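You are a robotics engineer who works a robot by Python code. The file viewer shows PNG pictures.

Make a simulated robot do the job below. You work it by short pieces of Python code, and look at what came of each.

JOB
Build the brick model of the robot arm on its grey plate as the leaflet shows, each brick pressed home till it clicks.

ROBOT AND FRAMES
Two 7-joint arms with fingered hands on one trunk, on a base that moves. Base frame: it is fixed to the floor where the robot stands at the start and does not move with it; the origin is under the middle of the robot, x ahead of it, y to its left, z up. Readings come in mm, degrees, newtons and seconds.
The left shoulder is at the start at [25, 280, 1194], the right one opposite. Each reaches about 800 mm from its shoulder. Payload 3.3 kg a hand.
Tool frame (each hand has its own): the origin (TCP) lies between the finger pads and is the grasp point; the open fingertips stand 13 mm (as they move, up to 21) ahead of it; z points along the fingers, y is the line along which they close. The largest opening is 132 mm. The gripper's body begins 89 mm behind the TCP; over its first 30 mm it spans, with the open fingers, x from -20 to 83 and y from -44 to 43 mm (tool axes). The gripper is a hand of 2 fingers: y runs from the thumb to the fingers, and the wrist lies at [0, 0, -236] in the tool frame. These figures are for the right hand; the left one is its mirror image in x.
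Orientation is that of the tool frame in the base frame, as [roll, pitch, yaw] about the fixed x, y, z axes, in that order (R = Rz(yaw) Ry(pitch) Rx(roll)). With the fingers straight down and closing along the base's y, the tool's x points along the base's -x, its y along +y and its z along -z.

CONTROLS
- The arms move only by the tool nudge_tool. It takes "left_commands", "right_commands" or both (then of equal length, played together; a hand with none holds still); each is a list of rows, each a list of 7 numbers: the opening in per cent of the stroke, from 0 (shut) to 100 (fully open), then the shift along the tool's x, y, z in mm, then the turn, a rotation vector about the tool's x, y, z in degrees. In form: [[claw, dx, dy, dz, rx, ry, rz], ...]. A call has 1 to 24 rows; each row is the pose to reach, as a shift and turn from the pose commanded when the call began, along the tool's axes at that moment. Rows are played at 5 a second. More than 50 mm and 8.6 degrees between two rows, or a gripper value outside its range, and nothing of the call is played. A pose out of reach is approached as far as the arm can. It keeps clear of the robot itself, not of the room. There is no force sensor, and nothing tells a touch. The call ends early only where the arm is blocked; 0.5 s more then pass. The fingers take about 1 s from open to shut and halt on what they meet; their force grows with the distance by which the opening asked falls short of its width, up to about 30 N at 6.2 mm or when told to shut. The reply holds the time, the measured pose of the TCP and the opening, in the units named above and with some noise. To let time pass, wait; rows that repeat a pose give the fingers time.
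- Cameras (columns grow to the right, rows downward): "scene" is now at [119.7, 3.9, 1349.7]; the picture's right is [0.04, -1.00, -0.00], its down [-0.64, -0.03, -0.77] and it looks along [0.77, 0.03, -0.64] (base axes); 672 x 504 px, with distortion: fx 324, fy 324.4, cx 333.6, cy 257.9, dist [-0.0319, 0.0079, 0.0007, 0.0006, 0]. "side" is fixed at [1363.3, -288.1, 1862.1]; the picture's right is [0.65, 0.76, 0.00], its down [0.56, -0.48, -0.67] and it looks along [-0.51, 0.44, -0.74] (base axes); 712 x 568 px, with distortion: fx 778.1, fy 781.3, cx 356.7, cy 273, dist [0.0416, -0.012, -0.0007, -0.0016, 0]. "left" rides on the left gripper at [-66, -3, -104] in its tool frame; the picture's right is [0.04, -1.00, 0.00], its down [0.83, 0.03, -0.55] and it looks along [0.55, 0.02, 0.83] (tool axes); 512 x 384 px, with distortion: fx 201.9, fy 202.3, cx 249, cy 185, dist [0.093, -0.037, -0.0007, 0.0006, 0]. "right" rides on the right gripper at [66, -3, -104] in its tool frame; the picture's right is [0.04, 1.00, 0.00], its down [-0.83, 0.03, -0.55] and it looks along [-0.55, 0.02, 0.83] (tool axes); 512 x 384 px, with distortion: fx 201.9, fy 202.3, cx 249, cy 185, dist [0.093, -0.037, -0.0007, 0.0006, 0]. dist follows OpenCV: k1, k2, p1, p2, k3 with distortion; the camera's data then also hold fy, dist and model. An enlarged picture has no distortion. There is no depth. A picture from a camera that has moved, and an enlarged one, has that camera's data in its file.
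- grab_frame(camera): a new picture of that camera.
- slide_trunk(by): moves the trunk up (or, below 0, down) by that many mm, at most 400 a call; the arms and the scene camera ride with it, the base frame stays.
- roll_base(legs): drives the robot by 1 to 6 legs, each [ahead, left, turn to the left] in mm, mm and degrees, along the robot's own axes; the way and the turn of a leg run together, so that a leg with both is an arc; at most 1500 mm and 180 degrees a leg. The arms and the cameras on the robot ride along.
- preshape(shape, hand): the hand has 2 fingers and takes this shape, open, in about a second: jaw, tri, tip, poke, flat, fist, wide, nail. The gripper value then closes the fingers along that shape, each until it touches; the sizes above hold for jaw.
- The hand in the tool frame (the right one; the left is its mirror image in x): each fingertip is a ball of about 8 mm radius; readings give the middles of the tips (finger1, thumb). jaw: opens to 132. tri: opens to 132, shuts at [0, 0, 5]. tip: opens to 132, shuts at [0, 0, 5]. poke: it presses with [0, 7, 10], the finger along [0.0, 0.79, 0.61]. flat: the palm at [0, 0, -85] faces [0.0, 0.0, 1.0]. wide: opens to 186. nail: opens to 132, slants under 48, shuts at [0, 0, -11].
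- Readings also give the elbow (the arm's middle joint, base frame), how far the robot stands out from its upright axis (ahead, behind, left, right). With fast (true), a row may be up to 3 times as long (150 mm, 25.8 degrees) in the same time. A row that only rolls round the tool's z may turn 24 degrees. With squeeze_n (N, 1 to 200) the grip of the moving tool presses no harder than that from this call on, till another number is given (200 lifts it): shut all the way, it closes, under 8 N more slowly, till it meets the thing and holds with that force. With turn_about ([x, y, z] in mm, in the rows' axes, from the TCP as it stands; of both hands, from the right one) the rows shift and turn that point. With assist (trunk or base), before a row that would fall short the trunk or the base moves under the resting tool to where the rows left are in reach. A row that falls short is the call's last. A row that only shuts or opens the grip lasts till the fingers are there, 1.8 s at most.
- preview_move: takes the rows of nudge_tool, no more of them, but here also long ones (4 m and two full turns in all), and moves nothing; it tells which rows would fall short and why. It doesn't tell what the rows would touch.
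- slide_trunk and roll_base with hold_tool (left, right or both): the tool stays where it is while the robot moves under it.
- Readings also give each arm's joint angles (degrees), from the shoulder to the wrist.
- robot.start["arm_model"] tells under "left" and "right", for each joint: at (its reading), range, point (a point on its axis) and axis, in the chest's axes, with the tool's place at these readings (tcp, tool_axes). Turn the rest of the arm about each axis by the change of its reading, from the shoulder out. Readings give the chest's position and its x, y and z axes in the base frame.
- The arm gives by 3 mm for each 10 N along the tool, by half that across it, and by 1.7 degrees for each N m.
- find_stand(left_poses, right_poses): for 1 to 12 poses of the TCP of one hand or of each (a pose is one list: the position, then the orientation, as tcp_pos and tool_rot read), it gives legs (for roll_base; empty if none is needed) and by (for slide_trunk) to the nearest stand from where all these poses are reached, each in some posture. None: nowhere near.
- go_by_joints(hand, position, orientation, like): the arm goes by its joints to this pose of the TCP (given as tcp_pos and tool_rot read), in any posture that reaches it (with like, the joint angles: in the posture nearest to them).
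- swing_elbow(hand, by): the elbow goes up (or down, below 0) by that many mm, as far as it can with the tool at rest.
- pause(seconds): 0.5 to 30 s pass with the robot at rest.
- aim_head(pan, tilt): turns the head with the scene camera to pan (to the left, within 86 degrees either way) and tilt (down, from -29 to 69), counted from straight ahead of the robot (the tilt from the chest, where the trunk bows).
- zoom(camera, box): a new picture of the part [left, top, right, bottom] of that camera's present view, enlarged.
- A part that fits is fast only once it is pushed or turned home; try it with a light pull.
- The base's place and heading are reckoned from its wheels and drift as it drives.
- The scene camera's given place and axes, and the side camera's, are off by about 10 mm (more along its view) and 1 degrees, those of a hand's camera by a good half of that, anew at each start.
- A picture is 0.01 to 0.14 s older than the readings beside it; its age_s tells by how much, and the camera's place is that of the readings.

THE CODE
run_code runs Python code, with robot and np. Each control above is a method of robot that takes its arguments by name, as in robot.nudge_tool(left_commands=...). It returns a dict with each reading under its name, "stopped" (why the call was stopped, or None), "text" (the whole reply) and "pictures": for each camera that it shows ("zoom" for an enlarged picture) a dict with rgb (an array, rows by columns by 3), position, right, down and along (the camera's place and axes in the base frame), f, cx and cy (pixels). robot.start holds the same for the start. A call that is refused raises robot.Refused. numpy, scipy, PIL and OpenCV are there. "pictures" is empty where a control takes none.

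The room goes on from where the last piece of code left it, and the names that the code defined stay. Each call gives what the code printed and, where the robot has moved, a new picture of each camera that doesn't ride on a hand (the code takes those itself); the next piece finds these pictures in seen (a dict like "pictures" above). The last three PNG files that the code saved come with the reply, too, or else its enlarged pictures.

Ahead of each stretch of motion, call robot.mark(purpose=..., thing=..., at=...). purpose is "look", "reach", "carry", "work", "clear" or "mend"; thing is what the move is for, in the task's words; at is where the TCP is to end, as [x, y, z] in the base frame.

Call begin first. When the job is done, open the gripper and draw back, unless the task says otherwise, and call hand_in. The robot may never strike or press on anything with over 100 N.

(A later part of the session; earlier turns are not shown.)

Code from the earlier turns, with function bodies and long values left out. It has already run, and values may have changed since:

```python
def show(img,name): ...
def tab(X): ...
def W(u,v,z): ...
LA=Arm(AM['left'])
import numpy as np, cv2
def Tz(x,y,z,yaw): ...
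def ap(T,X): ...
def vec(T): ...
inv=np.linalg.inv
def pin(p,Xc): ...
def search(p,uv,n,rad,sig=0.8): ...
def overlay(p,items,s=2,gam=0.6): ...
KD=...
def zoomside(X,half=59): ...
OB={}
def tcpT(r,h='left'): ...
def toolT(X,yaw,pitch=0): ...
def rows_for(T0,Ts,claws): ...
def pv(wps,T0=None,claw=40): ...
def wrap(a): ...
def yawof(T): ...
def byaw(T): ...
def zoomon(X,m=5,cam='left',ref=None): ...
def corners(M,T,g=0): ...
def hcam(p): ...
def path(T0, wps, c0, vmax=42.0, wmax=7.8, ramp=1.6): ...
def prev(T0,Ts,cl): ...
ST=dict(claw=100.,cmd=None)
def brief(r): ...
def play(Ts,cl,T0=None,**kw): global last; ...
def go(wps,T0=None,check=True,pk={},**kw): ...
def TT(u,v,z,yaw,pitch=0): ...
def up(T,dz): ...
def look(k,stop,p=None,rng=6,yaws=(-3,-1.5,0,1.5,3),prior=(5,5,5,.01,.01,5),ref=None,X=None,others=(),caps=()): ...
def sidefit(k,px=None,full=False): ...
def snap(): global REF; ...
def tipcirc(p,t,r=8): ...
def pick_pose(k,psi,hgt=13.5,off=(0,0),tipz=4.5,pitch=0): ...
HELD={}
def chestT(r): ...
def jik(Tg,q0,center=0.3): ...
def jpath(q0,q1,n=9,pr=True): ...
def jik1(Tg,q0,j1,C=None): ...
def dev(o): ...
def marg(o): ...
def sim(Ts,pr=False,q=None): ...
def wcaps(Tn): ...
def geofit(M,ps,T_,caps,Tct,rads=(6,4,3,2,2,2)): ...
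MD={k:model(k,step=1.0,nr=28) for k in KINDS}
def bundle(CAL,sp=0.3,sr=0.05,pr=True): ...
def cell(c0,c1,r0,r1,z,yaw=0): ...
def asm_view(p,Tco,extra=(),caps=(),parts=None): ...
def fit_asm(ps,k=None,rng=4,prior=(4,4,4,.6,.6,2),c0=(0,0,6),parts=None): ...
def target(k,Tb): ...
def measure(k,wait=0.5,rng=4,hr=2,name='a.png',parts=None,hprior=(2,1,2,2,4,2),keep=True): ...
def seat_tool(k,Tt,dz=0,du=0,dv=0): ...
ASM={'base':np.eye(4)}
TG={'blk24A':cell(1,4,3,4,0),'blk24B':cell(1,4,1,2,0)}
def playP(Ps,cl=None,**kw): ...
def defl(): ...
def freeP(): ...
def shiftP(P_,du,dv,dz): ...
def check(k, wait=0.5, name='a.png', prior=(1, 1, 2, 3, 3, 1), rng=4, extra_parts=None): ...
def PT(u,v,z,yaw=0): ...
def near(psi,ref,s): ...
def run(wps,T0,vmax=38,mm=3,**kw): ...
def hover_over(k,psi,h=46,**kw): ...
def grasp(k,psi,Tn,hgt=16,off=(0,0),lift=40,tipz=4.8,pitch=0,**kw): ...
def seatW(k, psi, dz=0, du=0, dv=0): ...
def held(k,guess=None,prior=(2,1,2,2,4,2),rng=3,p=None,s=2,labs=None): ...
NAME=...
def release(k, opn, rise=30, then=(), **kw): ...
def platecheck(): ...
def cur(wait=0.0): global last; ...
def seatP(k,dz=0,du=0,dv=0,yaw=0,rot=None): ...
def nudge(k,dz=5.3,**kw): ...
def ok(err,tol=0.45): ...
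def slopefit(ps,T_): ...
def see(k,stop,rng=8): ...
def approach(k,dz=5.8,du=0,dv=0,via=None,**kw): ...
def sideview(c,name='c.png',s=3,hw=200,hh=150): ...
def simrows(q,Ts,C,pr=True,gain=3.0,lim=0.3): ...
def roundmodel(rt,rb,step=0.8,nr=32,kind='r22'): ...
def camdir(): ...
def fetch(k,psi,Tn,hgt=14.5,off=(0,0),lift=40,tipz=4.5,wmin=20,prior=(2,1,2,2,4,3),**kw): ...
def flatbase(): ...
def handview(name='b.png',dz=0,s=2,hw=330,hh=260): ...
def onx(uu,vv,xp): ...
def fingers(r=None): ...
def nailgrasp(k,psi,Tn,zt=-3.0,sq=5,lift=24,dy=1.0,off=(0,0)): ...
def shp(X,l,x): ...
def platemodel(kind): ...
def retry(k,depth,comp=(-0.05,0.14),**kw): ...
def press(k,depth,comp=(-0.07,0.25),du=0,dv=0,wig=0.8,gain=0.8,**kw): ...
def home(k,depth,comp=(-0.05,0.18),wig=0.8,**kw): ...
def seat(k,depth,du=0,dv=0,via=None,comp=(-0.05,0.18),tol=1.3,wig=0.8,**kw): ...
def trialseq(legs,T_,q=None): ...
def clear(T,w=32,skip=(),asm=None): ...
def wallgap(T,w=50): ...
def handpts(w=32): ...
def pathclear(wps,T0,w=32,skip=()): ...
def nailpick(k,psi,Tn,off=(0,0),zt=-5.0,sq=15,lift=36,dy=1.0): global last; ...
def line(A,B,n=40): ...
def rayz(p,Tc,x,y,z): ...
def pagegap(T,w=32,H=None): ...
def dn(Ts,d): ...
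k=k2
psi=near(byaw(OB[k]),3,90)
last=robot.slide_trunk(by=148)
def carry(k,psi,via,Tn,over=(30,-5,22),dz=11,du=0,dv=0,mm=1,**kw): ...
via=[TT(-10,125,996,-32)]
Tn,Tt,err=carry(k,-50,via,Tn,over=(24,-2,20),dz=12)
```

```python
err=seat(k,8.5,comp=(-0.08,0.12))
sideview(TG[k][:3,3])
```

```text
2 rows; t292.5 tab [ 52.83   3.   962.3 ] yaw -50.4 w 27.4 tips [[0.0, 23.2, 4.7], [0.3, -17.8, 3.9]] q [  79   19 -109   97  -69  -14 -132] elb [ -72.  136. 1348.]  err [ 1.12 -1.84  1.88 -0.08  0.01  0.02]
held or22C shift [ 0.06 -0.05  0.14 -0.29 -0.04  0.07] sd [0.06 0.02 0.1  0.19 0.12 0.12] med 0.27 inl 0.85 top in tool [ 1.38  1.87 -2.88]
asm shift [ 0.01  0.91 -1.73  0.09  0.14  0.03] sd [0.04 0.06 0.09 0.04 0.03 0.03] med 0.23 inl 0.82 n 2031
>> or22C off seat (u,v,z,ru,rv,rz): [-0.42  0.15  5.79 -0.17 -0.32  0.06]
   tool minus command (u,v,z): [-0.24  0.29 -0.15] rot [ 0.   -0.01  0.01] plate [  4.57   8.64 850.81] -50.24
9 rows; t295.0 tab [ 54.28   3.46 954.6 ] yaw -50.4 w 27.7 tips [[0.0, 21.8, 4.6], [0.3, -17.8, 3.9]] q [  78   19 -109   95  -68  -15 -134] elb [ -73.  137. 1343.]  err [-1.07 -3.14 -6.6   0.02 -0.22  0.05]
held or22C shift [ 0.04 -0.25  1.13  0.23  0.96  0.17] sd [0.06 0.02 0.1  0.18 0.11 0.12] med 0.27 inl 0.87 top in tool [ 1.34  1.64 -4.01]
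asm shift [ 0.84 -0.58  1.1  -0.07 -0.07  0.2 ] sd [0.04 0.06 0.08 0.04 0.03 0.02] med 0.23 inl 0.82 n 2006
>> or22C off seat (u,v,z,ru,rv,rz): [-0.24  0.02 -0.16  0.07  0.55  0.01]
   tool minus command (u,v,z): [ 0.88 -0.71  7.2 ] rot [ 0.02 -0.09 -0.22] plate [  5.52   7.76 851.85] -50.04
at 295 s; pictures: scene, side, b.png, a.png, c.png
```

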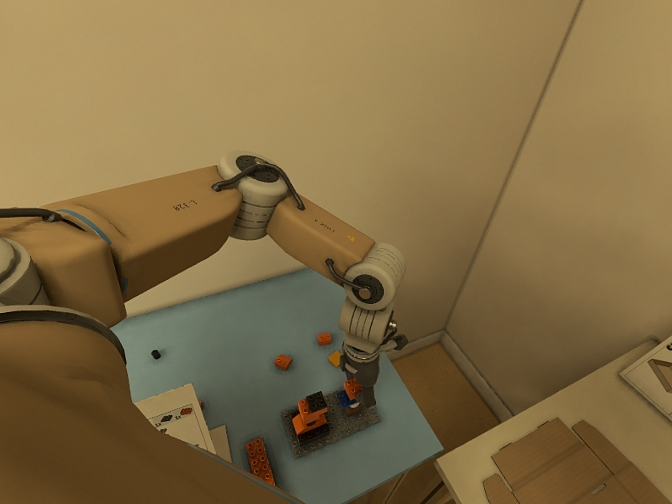

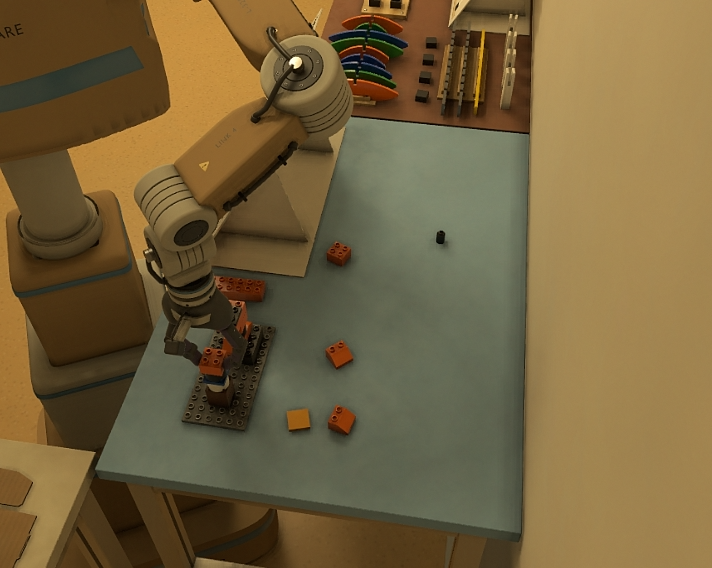

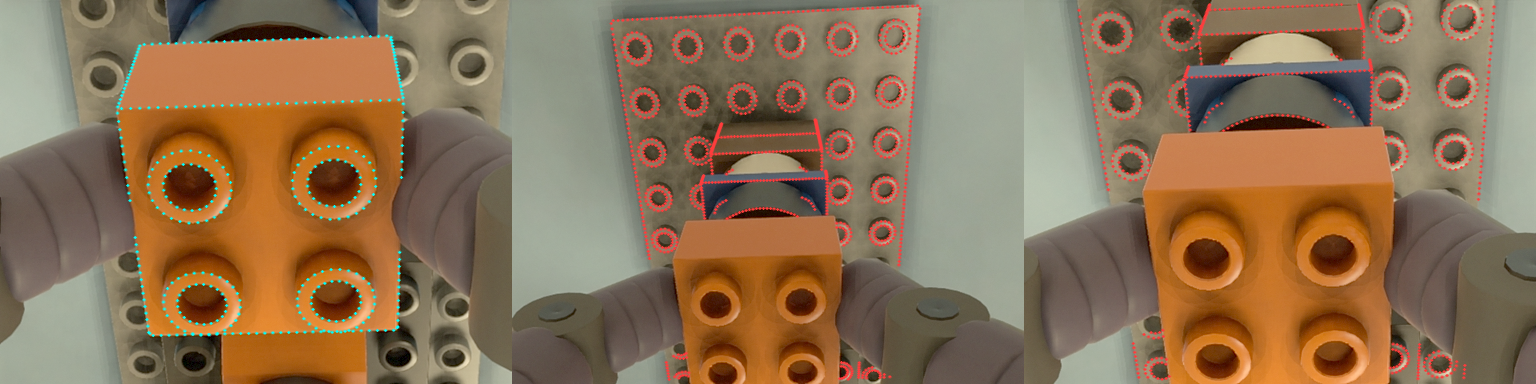

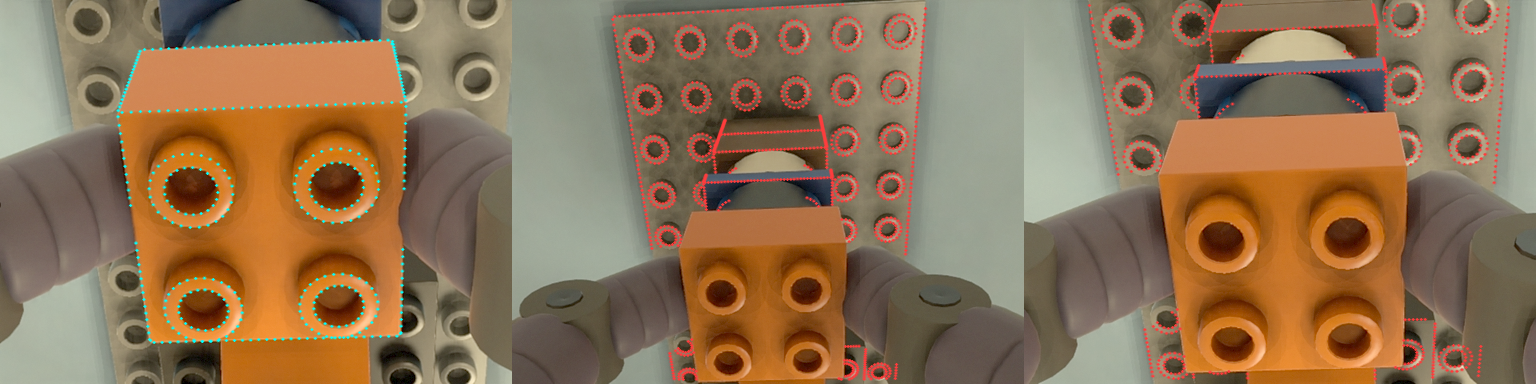

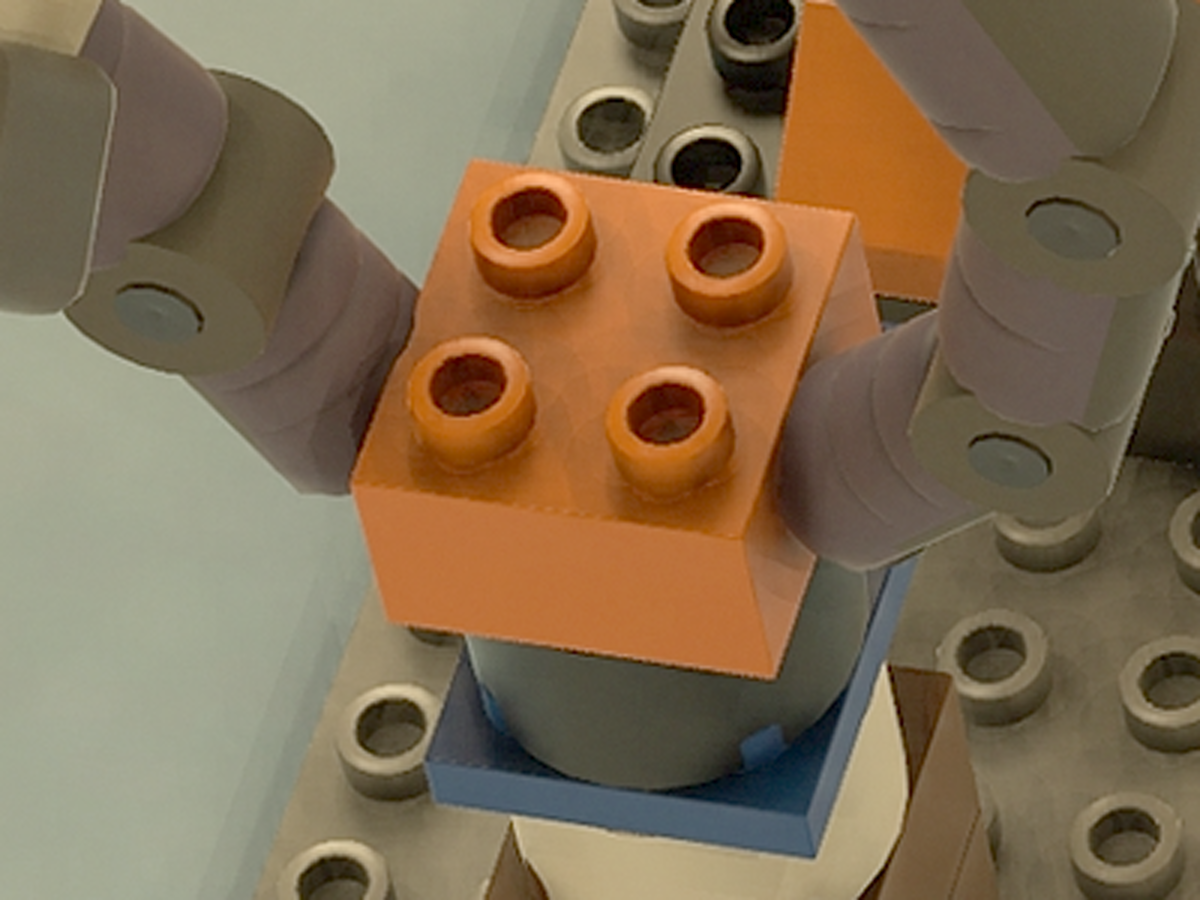

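```python
Tn=snap(); k2='or28'; ps=near(byaw(OB[k2])+90,-47,180)
asm=list(ASM)+[k]
def chk(wps,T0,w):
    Ts,cl=path(T0,[(t,0) for t in wps],0,vmax=38)
    return 'page',min(pagegap(T,w) for T in Ts),'model',sorted([clear(T,w,asm=asm)[0] for T in Ts])[0]
for pt_ in(-10,-13,-16):
    Tg=pick_pose(k2,ps,13,(0,0),4.5,pt_); HELD[k2]=inv(Tg)@OB[k2]; S=seatW(k2,40)
    T1=TT(40,0,992,-50,-2)
    L1=[TT(-70,-28,993,-48,pt_*0.8),TT(-148,-45,962,ps,pt_),up(Tg,46)]
    L3=[up(Tg,50),TT(-145,-44,972,ps,pt_),TT(-100,-32,1000,-25,pt_),TT(-40,-8,1004,18,pt_),seatW(k2,40,20,-3,-2),seatW(k2,40,12)]
    print(pt_,ps,chk(L1+[Tg],T1,140),chk(L3,Tg,128))
    trialseq([[up(Tn,28),T1]+L1,[Tg],L3,[up(S,-11)]],Tn)
    Ts,cl=path(Tn,[(t,50) for t in [up(Tn,28),T1]+L1+[Tg]],0,vmax=45); print(len(Ts),prev(Tn,Ts[:24],cl[:24]))
```

```text
-10 -47.5 ('page', 30.1, 'model', (23.3, 'or23')) ('page', 31.8, 'model', (13.7, 'or22C'))
   [  67.   24. -124.  124.  -68.  -31. -107.] (array([87., 43., 23., 12.,  9., 84., 39.]), np.float64(0.1), np.float64(1286.0)) 10
   [  60.   24. -124.  113.  -62.  -33. -119.] (array([104.,  47.,  23.,  22.,  17.,  82.,  53.]), np.float64(0.0), np.float64(1257.0)) 3
   [  82.   35. -109.  110.  -63.   -6.  -47.] (array([85., 47., 24., 10.,  9., 82., 56.]), np.float64(0.1), np.float64(1262.0)) 16
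   [  79.   34. -110.  106.  -60.   -8.  -50.] (array([ 89.,  57.,  37.,  36.,  22., 107., 122.]), np.float64(0.0), np.float64(1350.0)) 2
10 None
-13 -47.5 ('page', 37.5, 'model', (22.3, 'or23')) ('page', 39.0, 'model', (13.7, 'or22C'))
   [  68.   22. -123.  121.  -68.  -26. -108.] (array([87., 43., 24., 15.,  8., 89., 39.]), np.float64(0.1), np.float64(1289.0)) 10
   [  61.   22. -124.  110.  -63.  -28. -119.] (array([103.,  45.,  23.,  25.,  17.,  87.,  53.]), np.float64(0.0), np.float64(1259.0)) 3
   [  81.   37. -108.  108.  -62.   -4.  -50.] (array([85., 46., 24., 12.,  9., 87., 56.]), np.float64(0.1), np.float64(1264.0)) 16
   [  78.   36. -109.  105.  -59.   -5.  -53.] (array([ 90.,  59.,  38.,  38.,  24., 110., 119.]), np.float64(0.0), np.float64(1347.0)) 2
10 None
-16 -47.5 ('page', 44.9, 'model', (21.7, 'or23')) ('page', 45.5, 'model', (13.7, 'or22C'))
   [  69.   21. -123.  118.  -68.  -21. -109.] (array([87., 43., 24., 18.,  8., 94., 39.]), np.float64(0.1), np.float64(1291.0)) 10
   [  62.   21. -124.  107.  -63.  -24. -119.] (array([103.,  44.,  23.,  28.,  17.,  91.,  53.]), np.float64(0.0), np.float64(1261.0)) 3
   [  80.   39. -107.  107.  -60.   -1.  -54.] (array([86., 44., 24., 15.,  9., 92., 55.]), np.float64(0.1), np.float64(1267.0)) 16
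   [  78.   38. -108.  103.  -58.   -2.  -57.] (array([ 91.,  61.,  39.,  39.,  25., 113., 115.]), np.float64(0.0), np.float64(1345.0)) 2
10 None
at 295 s; pictures: scene, side
```

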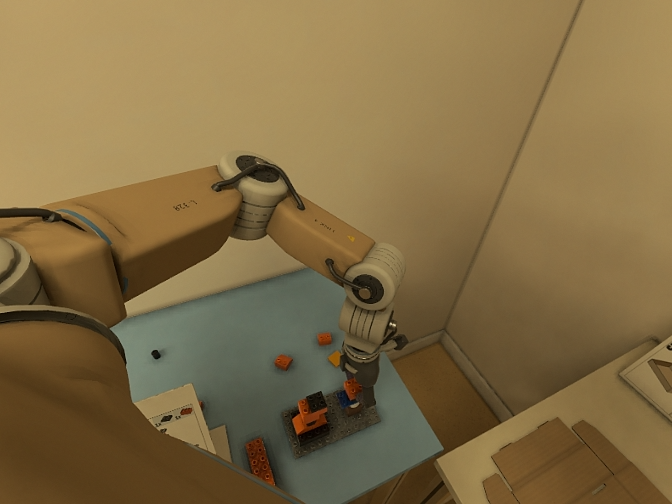

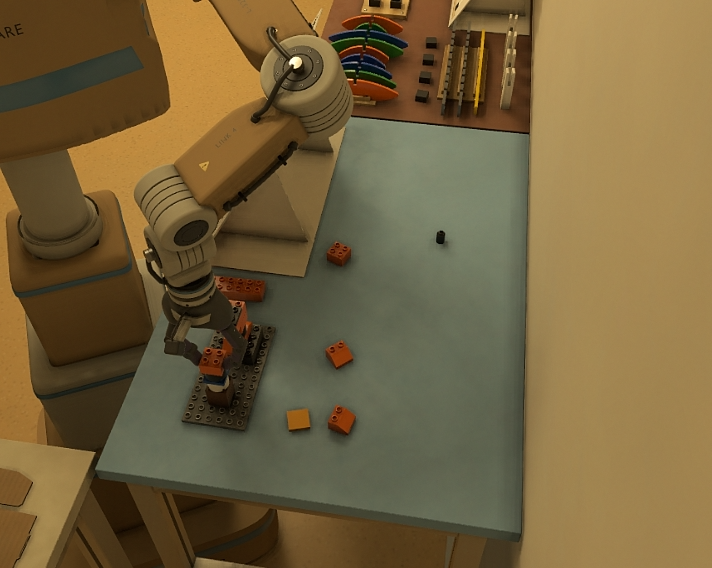

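```python
PG=np.array([W(u_,-117.5+153.5*t,850+264*t) for u_ in(-210,-240,-280,-330,-400) for t in np.linspace(0,1,14)])
def segd(A,B,X):
    d=B-A; t=np.clip((X-A)@d/(d@d),0,1); return np.linalg.norm(X-(A+t[:,None]*d),axis=1).min()
def armgap(Ts,q=None):
    o=sim(Ts,q=q); return min((round(float(segd(o[i,9:12],ap(Ts[i],[[0,0,-236]])[0],PG))),i,tuple(tab(o[i,9:12]).round())) for i in range(len(Ts))),o[-1,:7]
o=sim([Tn]); print(o[0,9:12],last['left_elbow'])
for pt_ in(-13,-16,-20):
    Tg=pick_pose(k2,ps,13,(0,0),4.5,pt_)
    Ts,cl=path(Tn,[(t,0) for t in [up(Tn,28),T1,TT(-70,-28,993,-48,pt_*0.8),TT(-148,-45,962,ps,pt_),up(Tg,46),Tg]],0,vmax=38)
    print(pt_,armgap(Ts))
```

```text
[   5.44  956.36 1340.8 ] [755.3, 141.5, 1343.3]
-13 ((66, 10, (np.float64(-1146.0), np.float64(0.0), np.float64(1260.0))), array([  61.65,   22.21, -124.25,  110.2 ,  -62.15,  -28.22, -118.57]))
-16 ((65, 10, (np.float64(-1146.0), np.float64(0.0), np.float64(1262.0))), array([  62.39,   20.43, -124.33,  107.39,  -63.02,  -23.41, -118.8 ]))
-20 ((63, 10, (np.float64(-1146.0), np.float64(0.0), np.float64(1264.0))), array([  63.14,   18.01, -124.57,  103.22,  -64.05,  -17.09, -119.64]))
at 295 s; pictures: none, as the robot has not moved
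```

```python
q0=np.array(last['left_joint angles']); f=LA.fk(q0); C=chestT(last)
print([np.shape(x) for x in f]); print(ap(C,np.array(f[2])).round(),last['left_elbow'])
def armgap(Ts,q=None):
    o=sim(Ts,q=q); C=chestT(last); out=[]
    for i in range(len(Ts)):
        P_=ap(C,np.array(LA.fk(o[i,:7])[2])); e=P_[3]; w=ap(Ts[i],[[0,0,-236]])[0]
        out.append((round(float(segd(e,w,PG))),round(float(segd(P_[1],e,PG))),i,[int(x) for x in tab(e)]))
    return min(out),min(x[1] for x in out)
for pt_ in(-13,-16,-20):
    Tg=pick_pose(k2,ps,13,(0,0),4.5,pt_)
    Ts,cl=path(Tn,[(t,0) for t in [up(Tn,28),T1,TT(-70,-28,993,-48,pt_*0.8),TT(-148,-45,962,ps,pt_),up(Tg,46),Tg]],0,vmax=38)
    print(pt_,armgap(Ts))
```

```text
[(3,), (3, 3), (7, 3), (7, 3)]
[[ 448.  114. 1409.]
 [ 472.  175. 1409.]
 [ 558.  173. 1392.]
 [ 754.  140. 1341.]
 [ 744.  -43. 1262.]
 [ 728.  -41. 1193.]
 [ 729.  -41. 1138.]] [755.3, 141.5, 1343.3]
-13 ((110, 197, 10, [-115, 133, 1262]), 197)
-16 ((120, 199, 10, [-107, 127, 1264]), 199)
-20 ((133, 201, 10, [-97, 119, 1266]), 201)
at 295 s; pictures: none, as the robot has not moved
```

```python
r=release(k,34,rise=26,then=[(T1,60)])
k=k2; psi=ps; pt=-13
Tg=pick_pose(k,psi,13,(0,0),4.5,pt)
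robot.mark(purpose="reach",thing=NAME[KD[k]],at=[float(x) for x in Tg[:3,3]])
last=robot.preshape(shape='wide',hand='left'); ST['claw']=100; print(last['left_grip_width'],last['left_fingertips'])
r=run([(TT(-70,-28,993,-48,pt*0.8),88),(TT(-148,-45,962,psi,pt),80),(up(Tg,46),80)],ST['cmd'],mm=1)
Tn=see(k,'or28_hover'); print(last['left_grip_width'],last['left_fingertips'])
```

```text
release plan [ 86.  42.  38.  43.  12. 101.  37.] None
7 rows; t297.4 tab [ 39.62  -2.28 989.8 ] yaw -50.5 w 77.2 tips [[-0.2, 46.6, 5.1], [0.3, -48.6, 5.6]] q [  84   20 -110  102  -71   -9 -127] elb [ -68.  142. 1373.]  err [ 0.28 -2.29  2.21 -0.32 -0.2   0.5 ]
176.2 [[-0.4, 99.8, -12.3], [-0.2, -99.9, -12.8]]
plan 9 rows, margins [85. 43. 23. 14. 10. 89. 46.] res 0.0 elbow 1291.0 end [  69.   22. -124.  121.  -67.  -26. -108.] None
9 rows; t300.6 tab [-161.07  -48.23  912.3 ] yaw -47.8 w 144.1 tips [[-0.4, 81.7, 0.0], [-0.1, -82.6, 0.4]] q [  69   20 -126  121  -65  -26 -107] elb [ -95.  136. 1296.]  err [ 2.17 -2.18  2.43 -0.17  0.1   0.29]
pose err [ 1.08  1.73  2.11 -0.17 -0.04  0.22]
or28 at [-156.02  -43.36  850.12] yaw 42.37 moved [ 4.27 -0.93 -0.68] med 0.28 inl 0.85
147.2 [[-0.4, 83.0, 0.0], [-0.1, -82.6, 0.4]]
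at 301 s; pictures: scene, side, c.png
```

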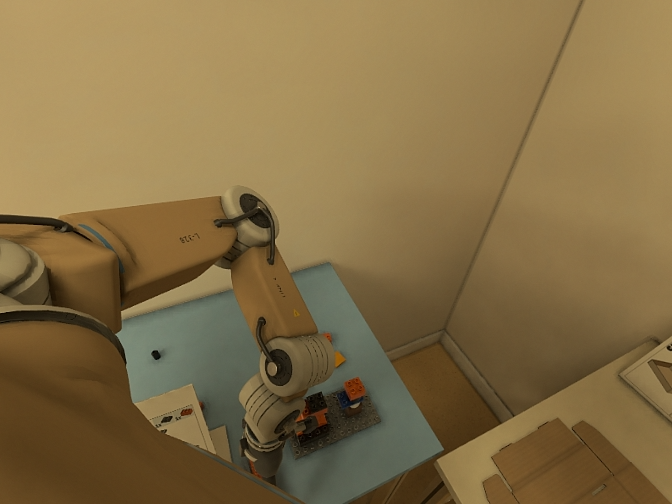

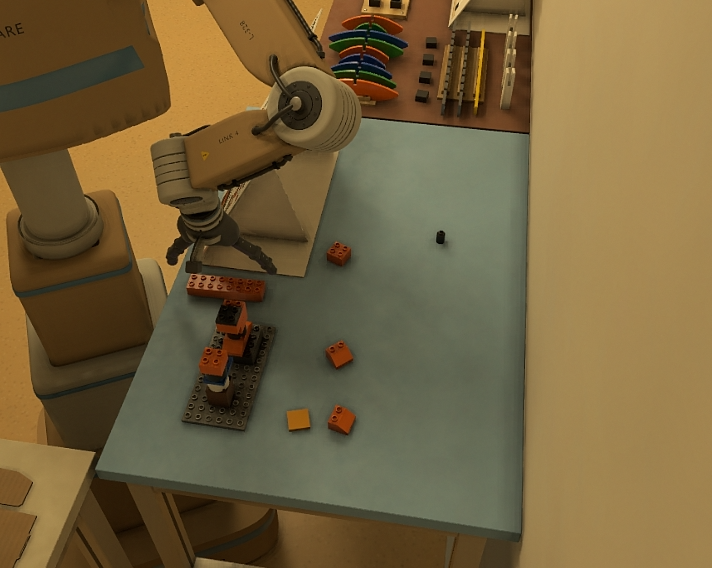

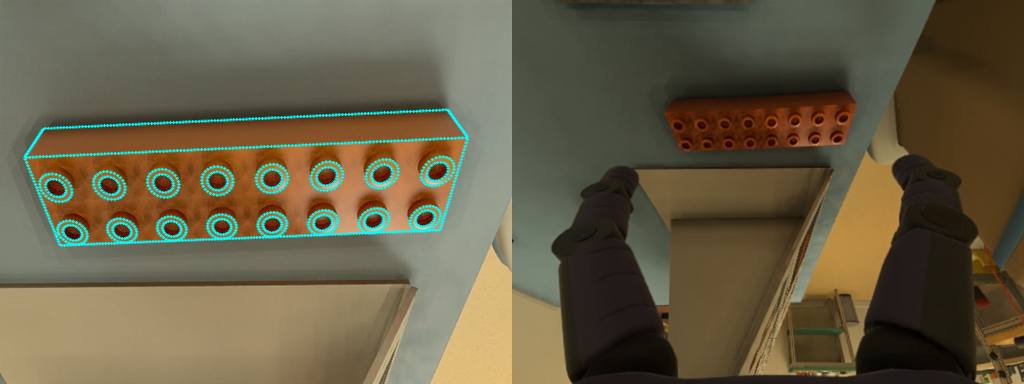

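```python
p=robot.zoom(camera='side',box=[155,195,290,303])['pictures']['zoom']; show(overlay(p,[],s=2),'a.png')
p=robot.grab_frame(camera='left')['pictures']['left']; show(overlay(p,[],s=3),'b.png')
```

```text
at 301 s; pictures: a.png, b.png
```

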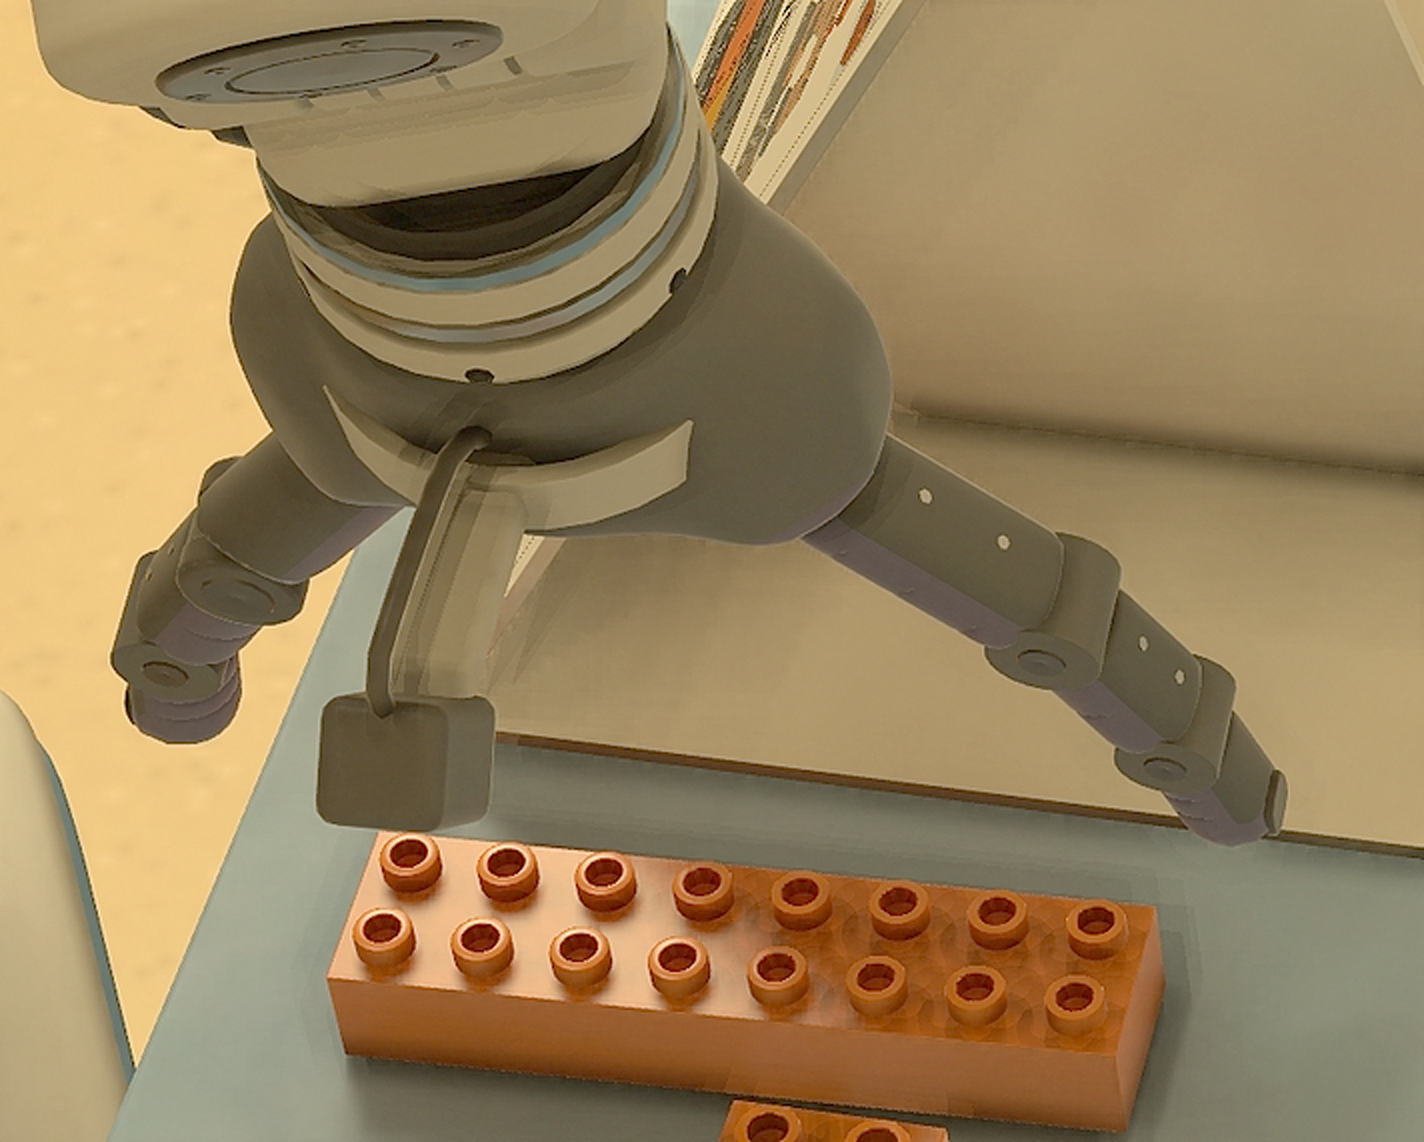

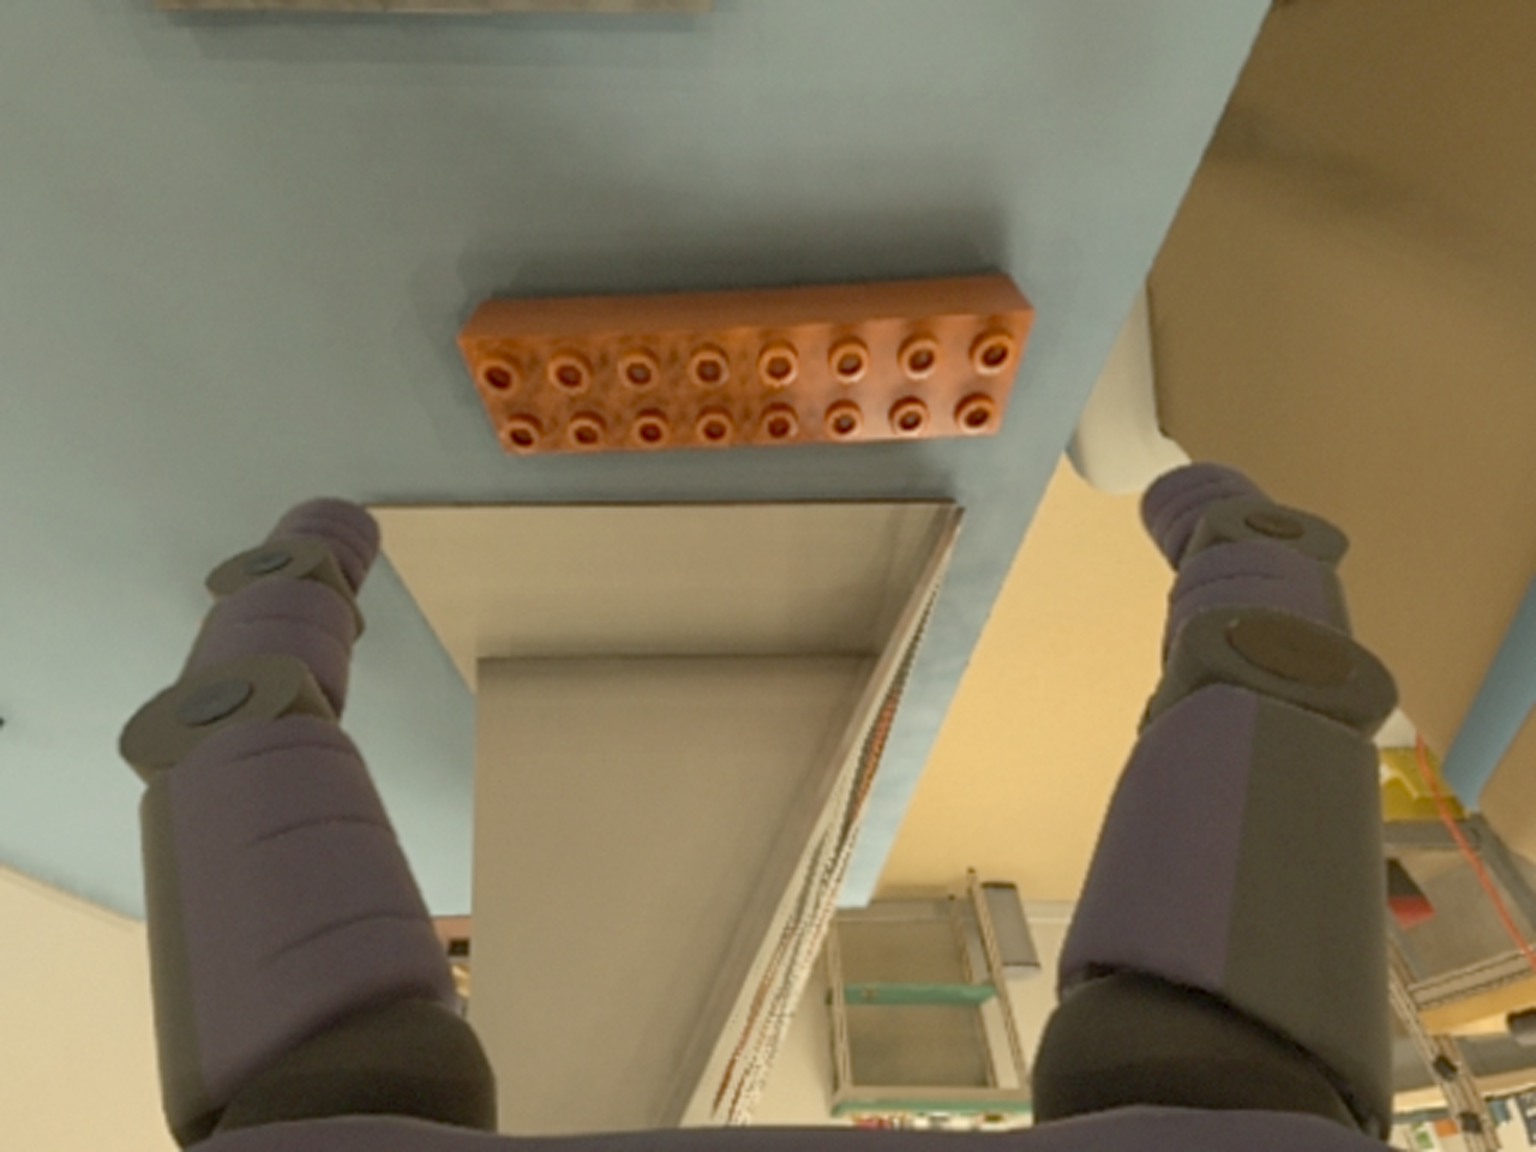

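```python
import cv2
Tct=inv(Tn)@hcam(REF)
K=np.array([[201.9,0,249],[0,202.3,185],[0,0,1]]); D=np.array([0.093,-0.037,-0.0007,0.0006,0])
def ontoolx(x,y,xt):
    n=cv2.undistortPoints(np.array([[[x/3-0.33,y/3-0.33]]]),K,D)[0,0]; d=Tct[:3,:3]@np.r_[n,1]; return (Tct[:3,3]+d*(xt-Tct[0,3])/d[0]).round(1)
print('distal hubs',ontoolx(268,561,-9.5),ontoolx(1274,523,-9.5)); print('middle hubs',ontoolx(214,702,-11),ontoolx(1290,650,-11))
print('tips',ontoolx(330,545,0),ontoolx(1195,510,0))
```

```text
distal hubs [ -9.5  76.5 -22.2] [ -9.5 -80.  -21.5]
middle hubs [-11.   60.9 -54.1] [-11. -61. -51.]
tips [ 0.  82.3 -2. ] [  0.  -84.1  -0.6]
at 301 s; pictures: none, as the robot has not moved
```

```python
psi=near(byaw(OB[k])+90,-47,180)
Tg=pick_pose(k,psi,14,(0,0),4.0,pt); print(pagegap(Tg,140),clear(Tg,140)[0])
Tn=fetch(k,psi,Tn,hgt=14,lift=24,tipz=4.0,pitch=pt,wmin=110)
print(last['left_grip_width'],last['left_fingertips'],vec(inv(inv(Tg)@OB[k])@HELD[k]))
p=robot.zoom(camera='side',box=[155,215,290,323])['pictures']['zoom']; show(overlay(p,[],s=2),'a.png')
```

```text
40.3 (19.7, 'or23')
grasp plan [101.  45.  21.  24.  17.  87.  52.] None
9 rows; t305.0 tab [-154.2   -45.43  893.  ] yaw -47.7 w 123.5 tips [[-0.1, 68.3, 6.7], [-0.2, -68.7, 5.9]] q [  66   21 -125  115  -64  -27 -113] elb [-104.  136. 1279.]  err [-0.61 -2.12 -1.15 -0.12 -0.    0.07]
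held or28 shift [-0.6   0.89 -0.61 -0.16 -0.06  0.01] sd [0.04 0.07 0.07 0.16 0.09 0.09] med 0.37 inl 0.77 top in tool [ 1.9  -0.6  -0.27]
123.5 [[-0.1, 68.3, 6.7], [-0.2, -68.7, 5.9]] [-0.58  0.84 -0.61 -0.16 -0.06  0.01]
at 305 s; pictures: scene, side, b.png, a.png
```

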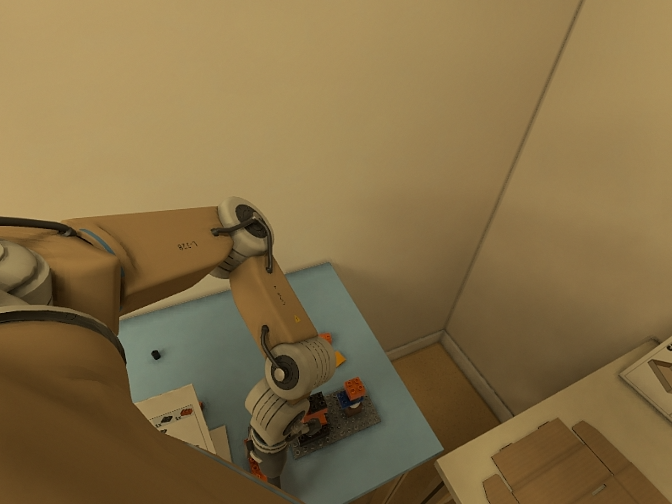

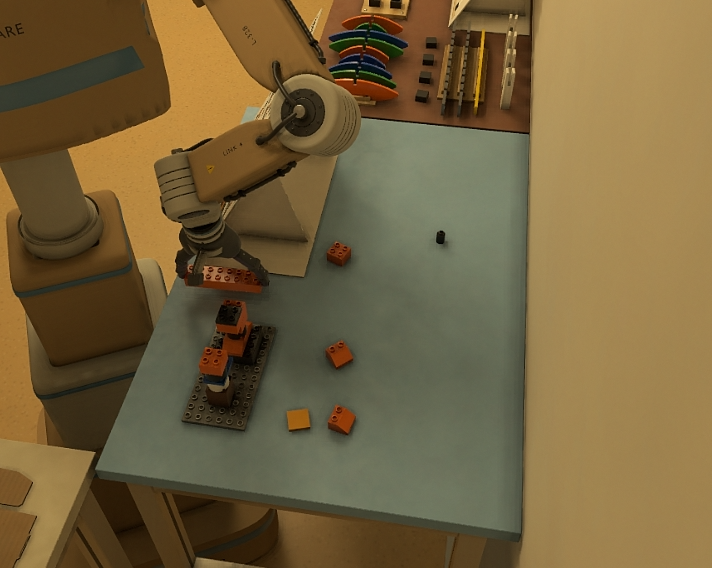

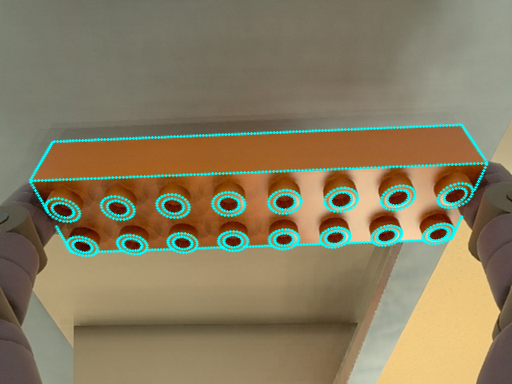

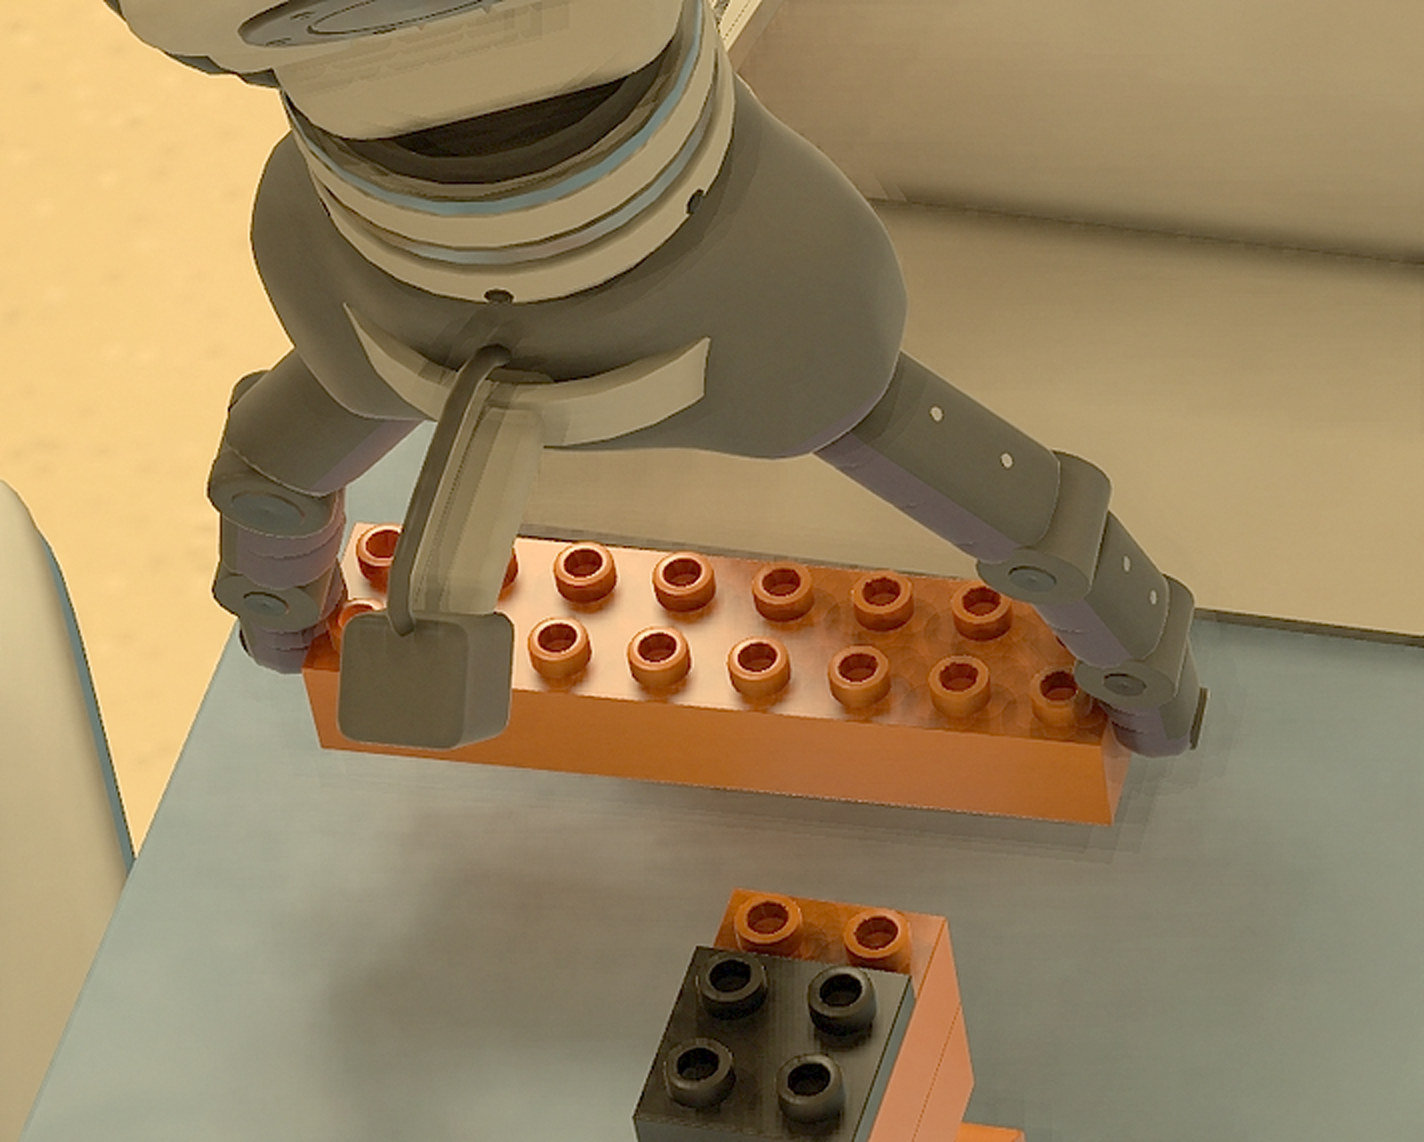

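```python
OB['base']=Tz(*W(5.0,7.8,851),-50.2)
def objclear(k,wps,T0):
    M=MD[KD[k]]; G=np.array([[x,y,z] for x in np.linspace(-M['a'],M['a'],9) for y in np.linspace(-M['b'],M['b'],3) for z in(0,M['h'])])
    Ts,cl=path(T0,[(t,0) for t in wps],0,vmax=20); res=[]
    for T in Ts:
        X=ap(inv(OB['base'])@T@HELD[k],G); out=[]
        for o in ASM:
            if o=='base': continue
            Mo=MD[KD[o]]; Y=ap(inv(TG[o]),X); d=np.abs(Y-[0,0,(Mo['h']+4.4)/2])-[Mo['a'],Mo['b'],(Mo['h']+4.4)/2]
            out.append(np.linalg.norm(np.maximum(d,0),axis=1).min())
        res.append(round(min(out)))
    return res
asm=list(ASM)
via=[TT(-146,-44,965,psi,pt),TT(-100,-32,1000,-25,pt),TT(-40,-6,1004,18,pt)]
wp=via+[seatW(k,40,19,-3,-1),seatW(k,40,12)]
print(objclear(k,wp,Tn),chk(wp,Tn,128))
Tn,Tt,err=carry(k,40,via,Tn,over=(19,-3,-1),dz=12)
```

```text
[65, 65, 66, 71, 71, 61, 51, 42, 33, 28, 24, 22, 21, 21, 21, 19, 13, 8] ('page', 46.9, 'model', (14.6, 'or22C'))
plan 16 rows, margins [85. 45. 23. 13. 11. 89. 60.] res 0.1 elbow 1286.0 end [  81.   37. -109.  108.  -61.   -4.  -51.] None
16 rows; t309.3 tab [  3.55   6.47 989.2 ] yaw 40.0 w 123.4 tips [[-0.1, 68.3, 6.7], [-0.2, -68.7, 5.9]] q [  80   37 -107  109  -62   -5  -50] elb [-145.  197. 1360.]  err [ 2.8   0.83  1.78  0.09  0.24 -0.22]
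held or28 shift [-0.03 -0.08 -0.07  0.16 -0.08  0.09] sd [0.04 0.06 0.07 0.15 0.09 0.09] med 0.29 inl 0.81 top in tool [ 1.8  -0.63 -0.22]
asm shift [ 0.28 -0.42 -0.26 -0.01  0.23  0.11] sd [0.04 0.05 0.06 0.03 0.03 0.02] med 0.29 inl 0.76 n 5826
>> or28 off seat (u,v,z,ru,rv,rz): [-0.78 -2.62 10.55 -0.48 -0.24  0.26]
at 310 s; pictures: scene, side, a.png
```

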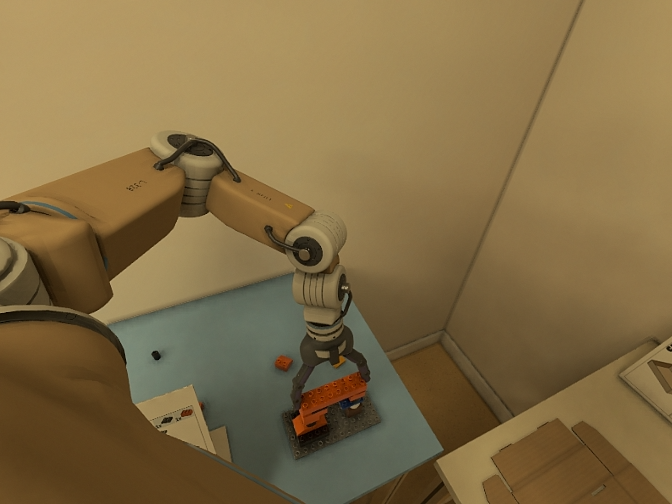

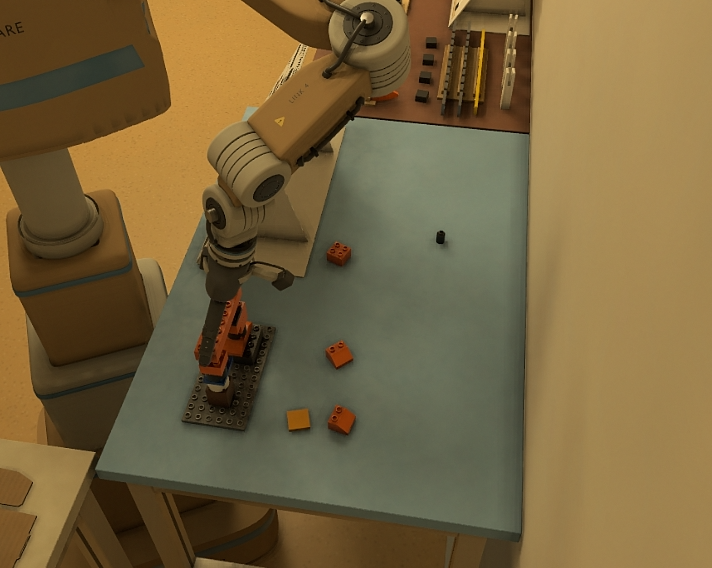

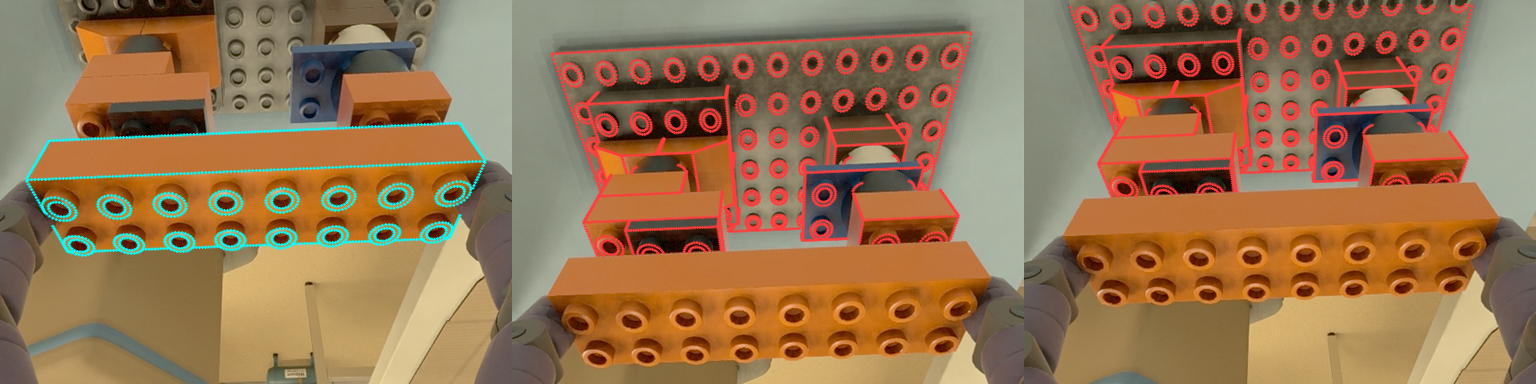

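```python
err=approach(k,name='b.png')
def ends(err): return [(err[:2]+np.radians(err[5])*np.array([0,x])).round(2).tolist()+[round(float(err[2]-np.radians(err[4])*x),2)] for x in(-32,48)]
print(ends(err),-0.2*camdir())
```

```text
2 rows; t310.6 tab [  2.92   9.12 984.2 ] yaw 39.5 w 123.4 tips [[-0.1, 68.3, 6.7], [-0.2, -68.7, 5.9]] q [  79   37 -107  107  -61   -5  -52] elb [-143.  196. 1359.]  err [-0.03  1.77 -0.31 -0.21 -0.08  0.27]
held or28 shift [-0.16  0.04  0.    0.05  0.03 -0.01] sd [0.04 0.06 0.07 0.15 0.09 0.09] med 0.29 inl 0.81 top in tool [ 1.84 -0.79 -0.22]
asm shift [-1.45 -0.09  1.02  0.06 -0.02  0.07] sd [0.05 0.05 0.07 0.03 0.03 0.02] med 0.28 inl 0.76 n 5445
>> or28 off seat (u,v,z,ru,rv,rz): [-0.03 -0.23  5.95 -0.67 -0.23 -0.26]
   tool minus command (u,v,z): [-0.18  0.13  0.14] rot [-0.14  0.04 -0.25] plate [  3.44   7.41 851.77] -50.03
[[-0.03, -0.08, 5.83], [-0.03, -0.45, 6.14]] [-0.   -0.25]
at 311 s; pictures: scene, side, b.png
```

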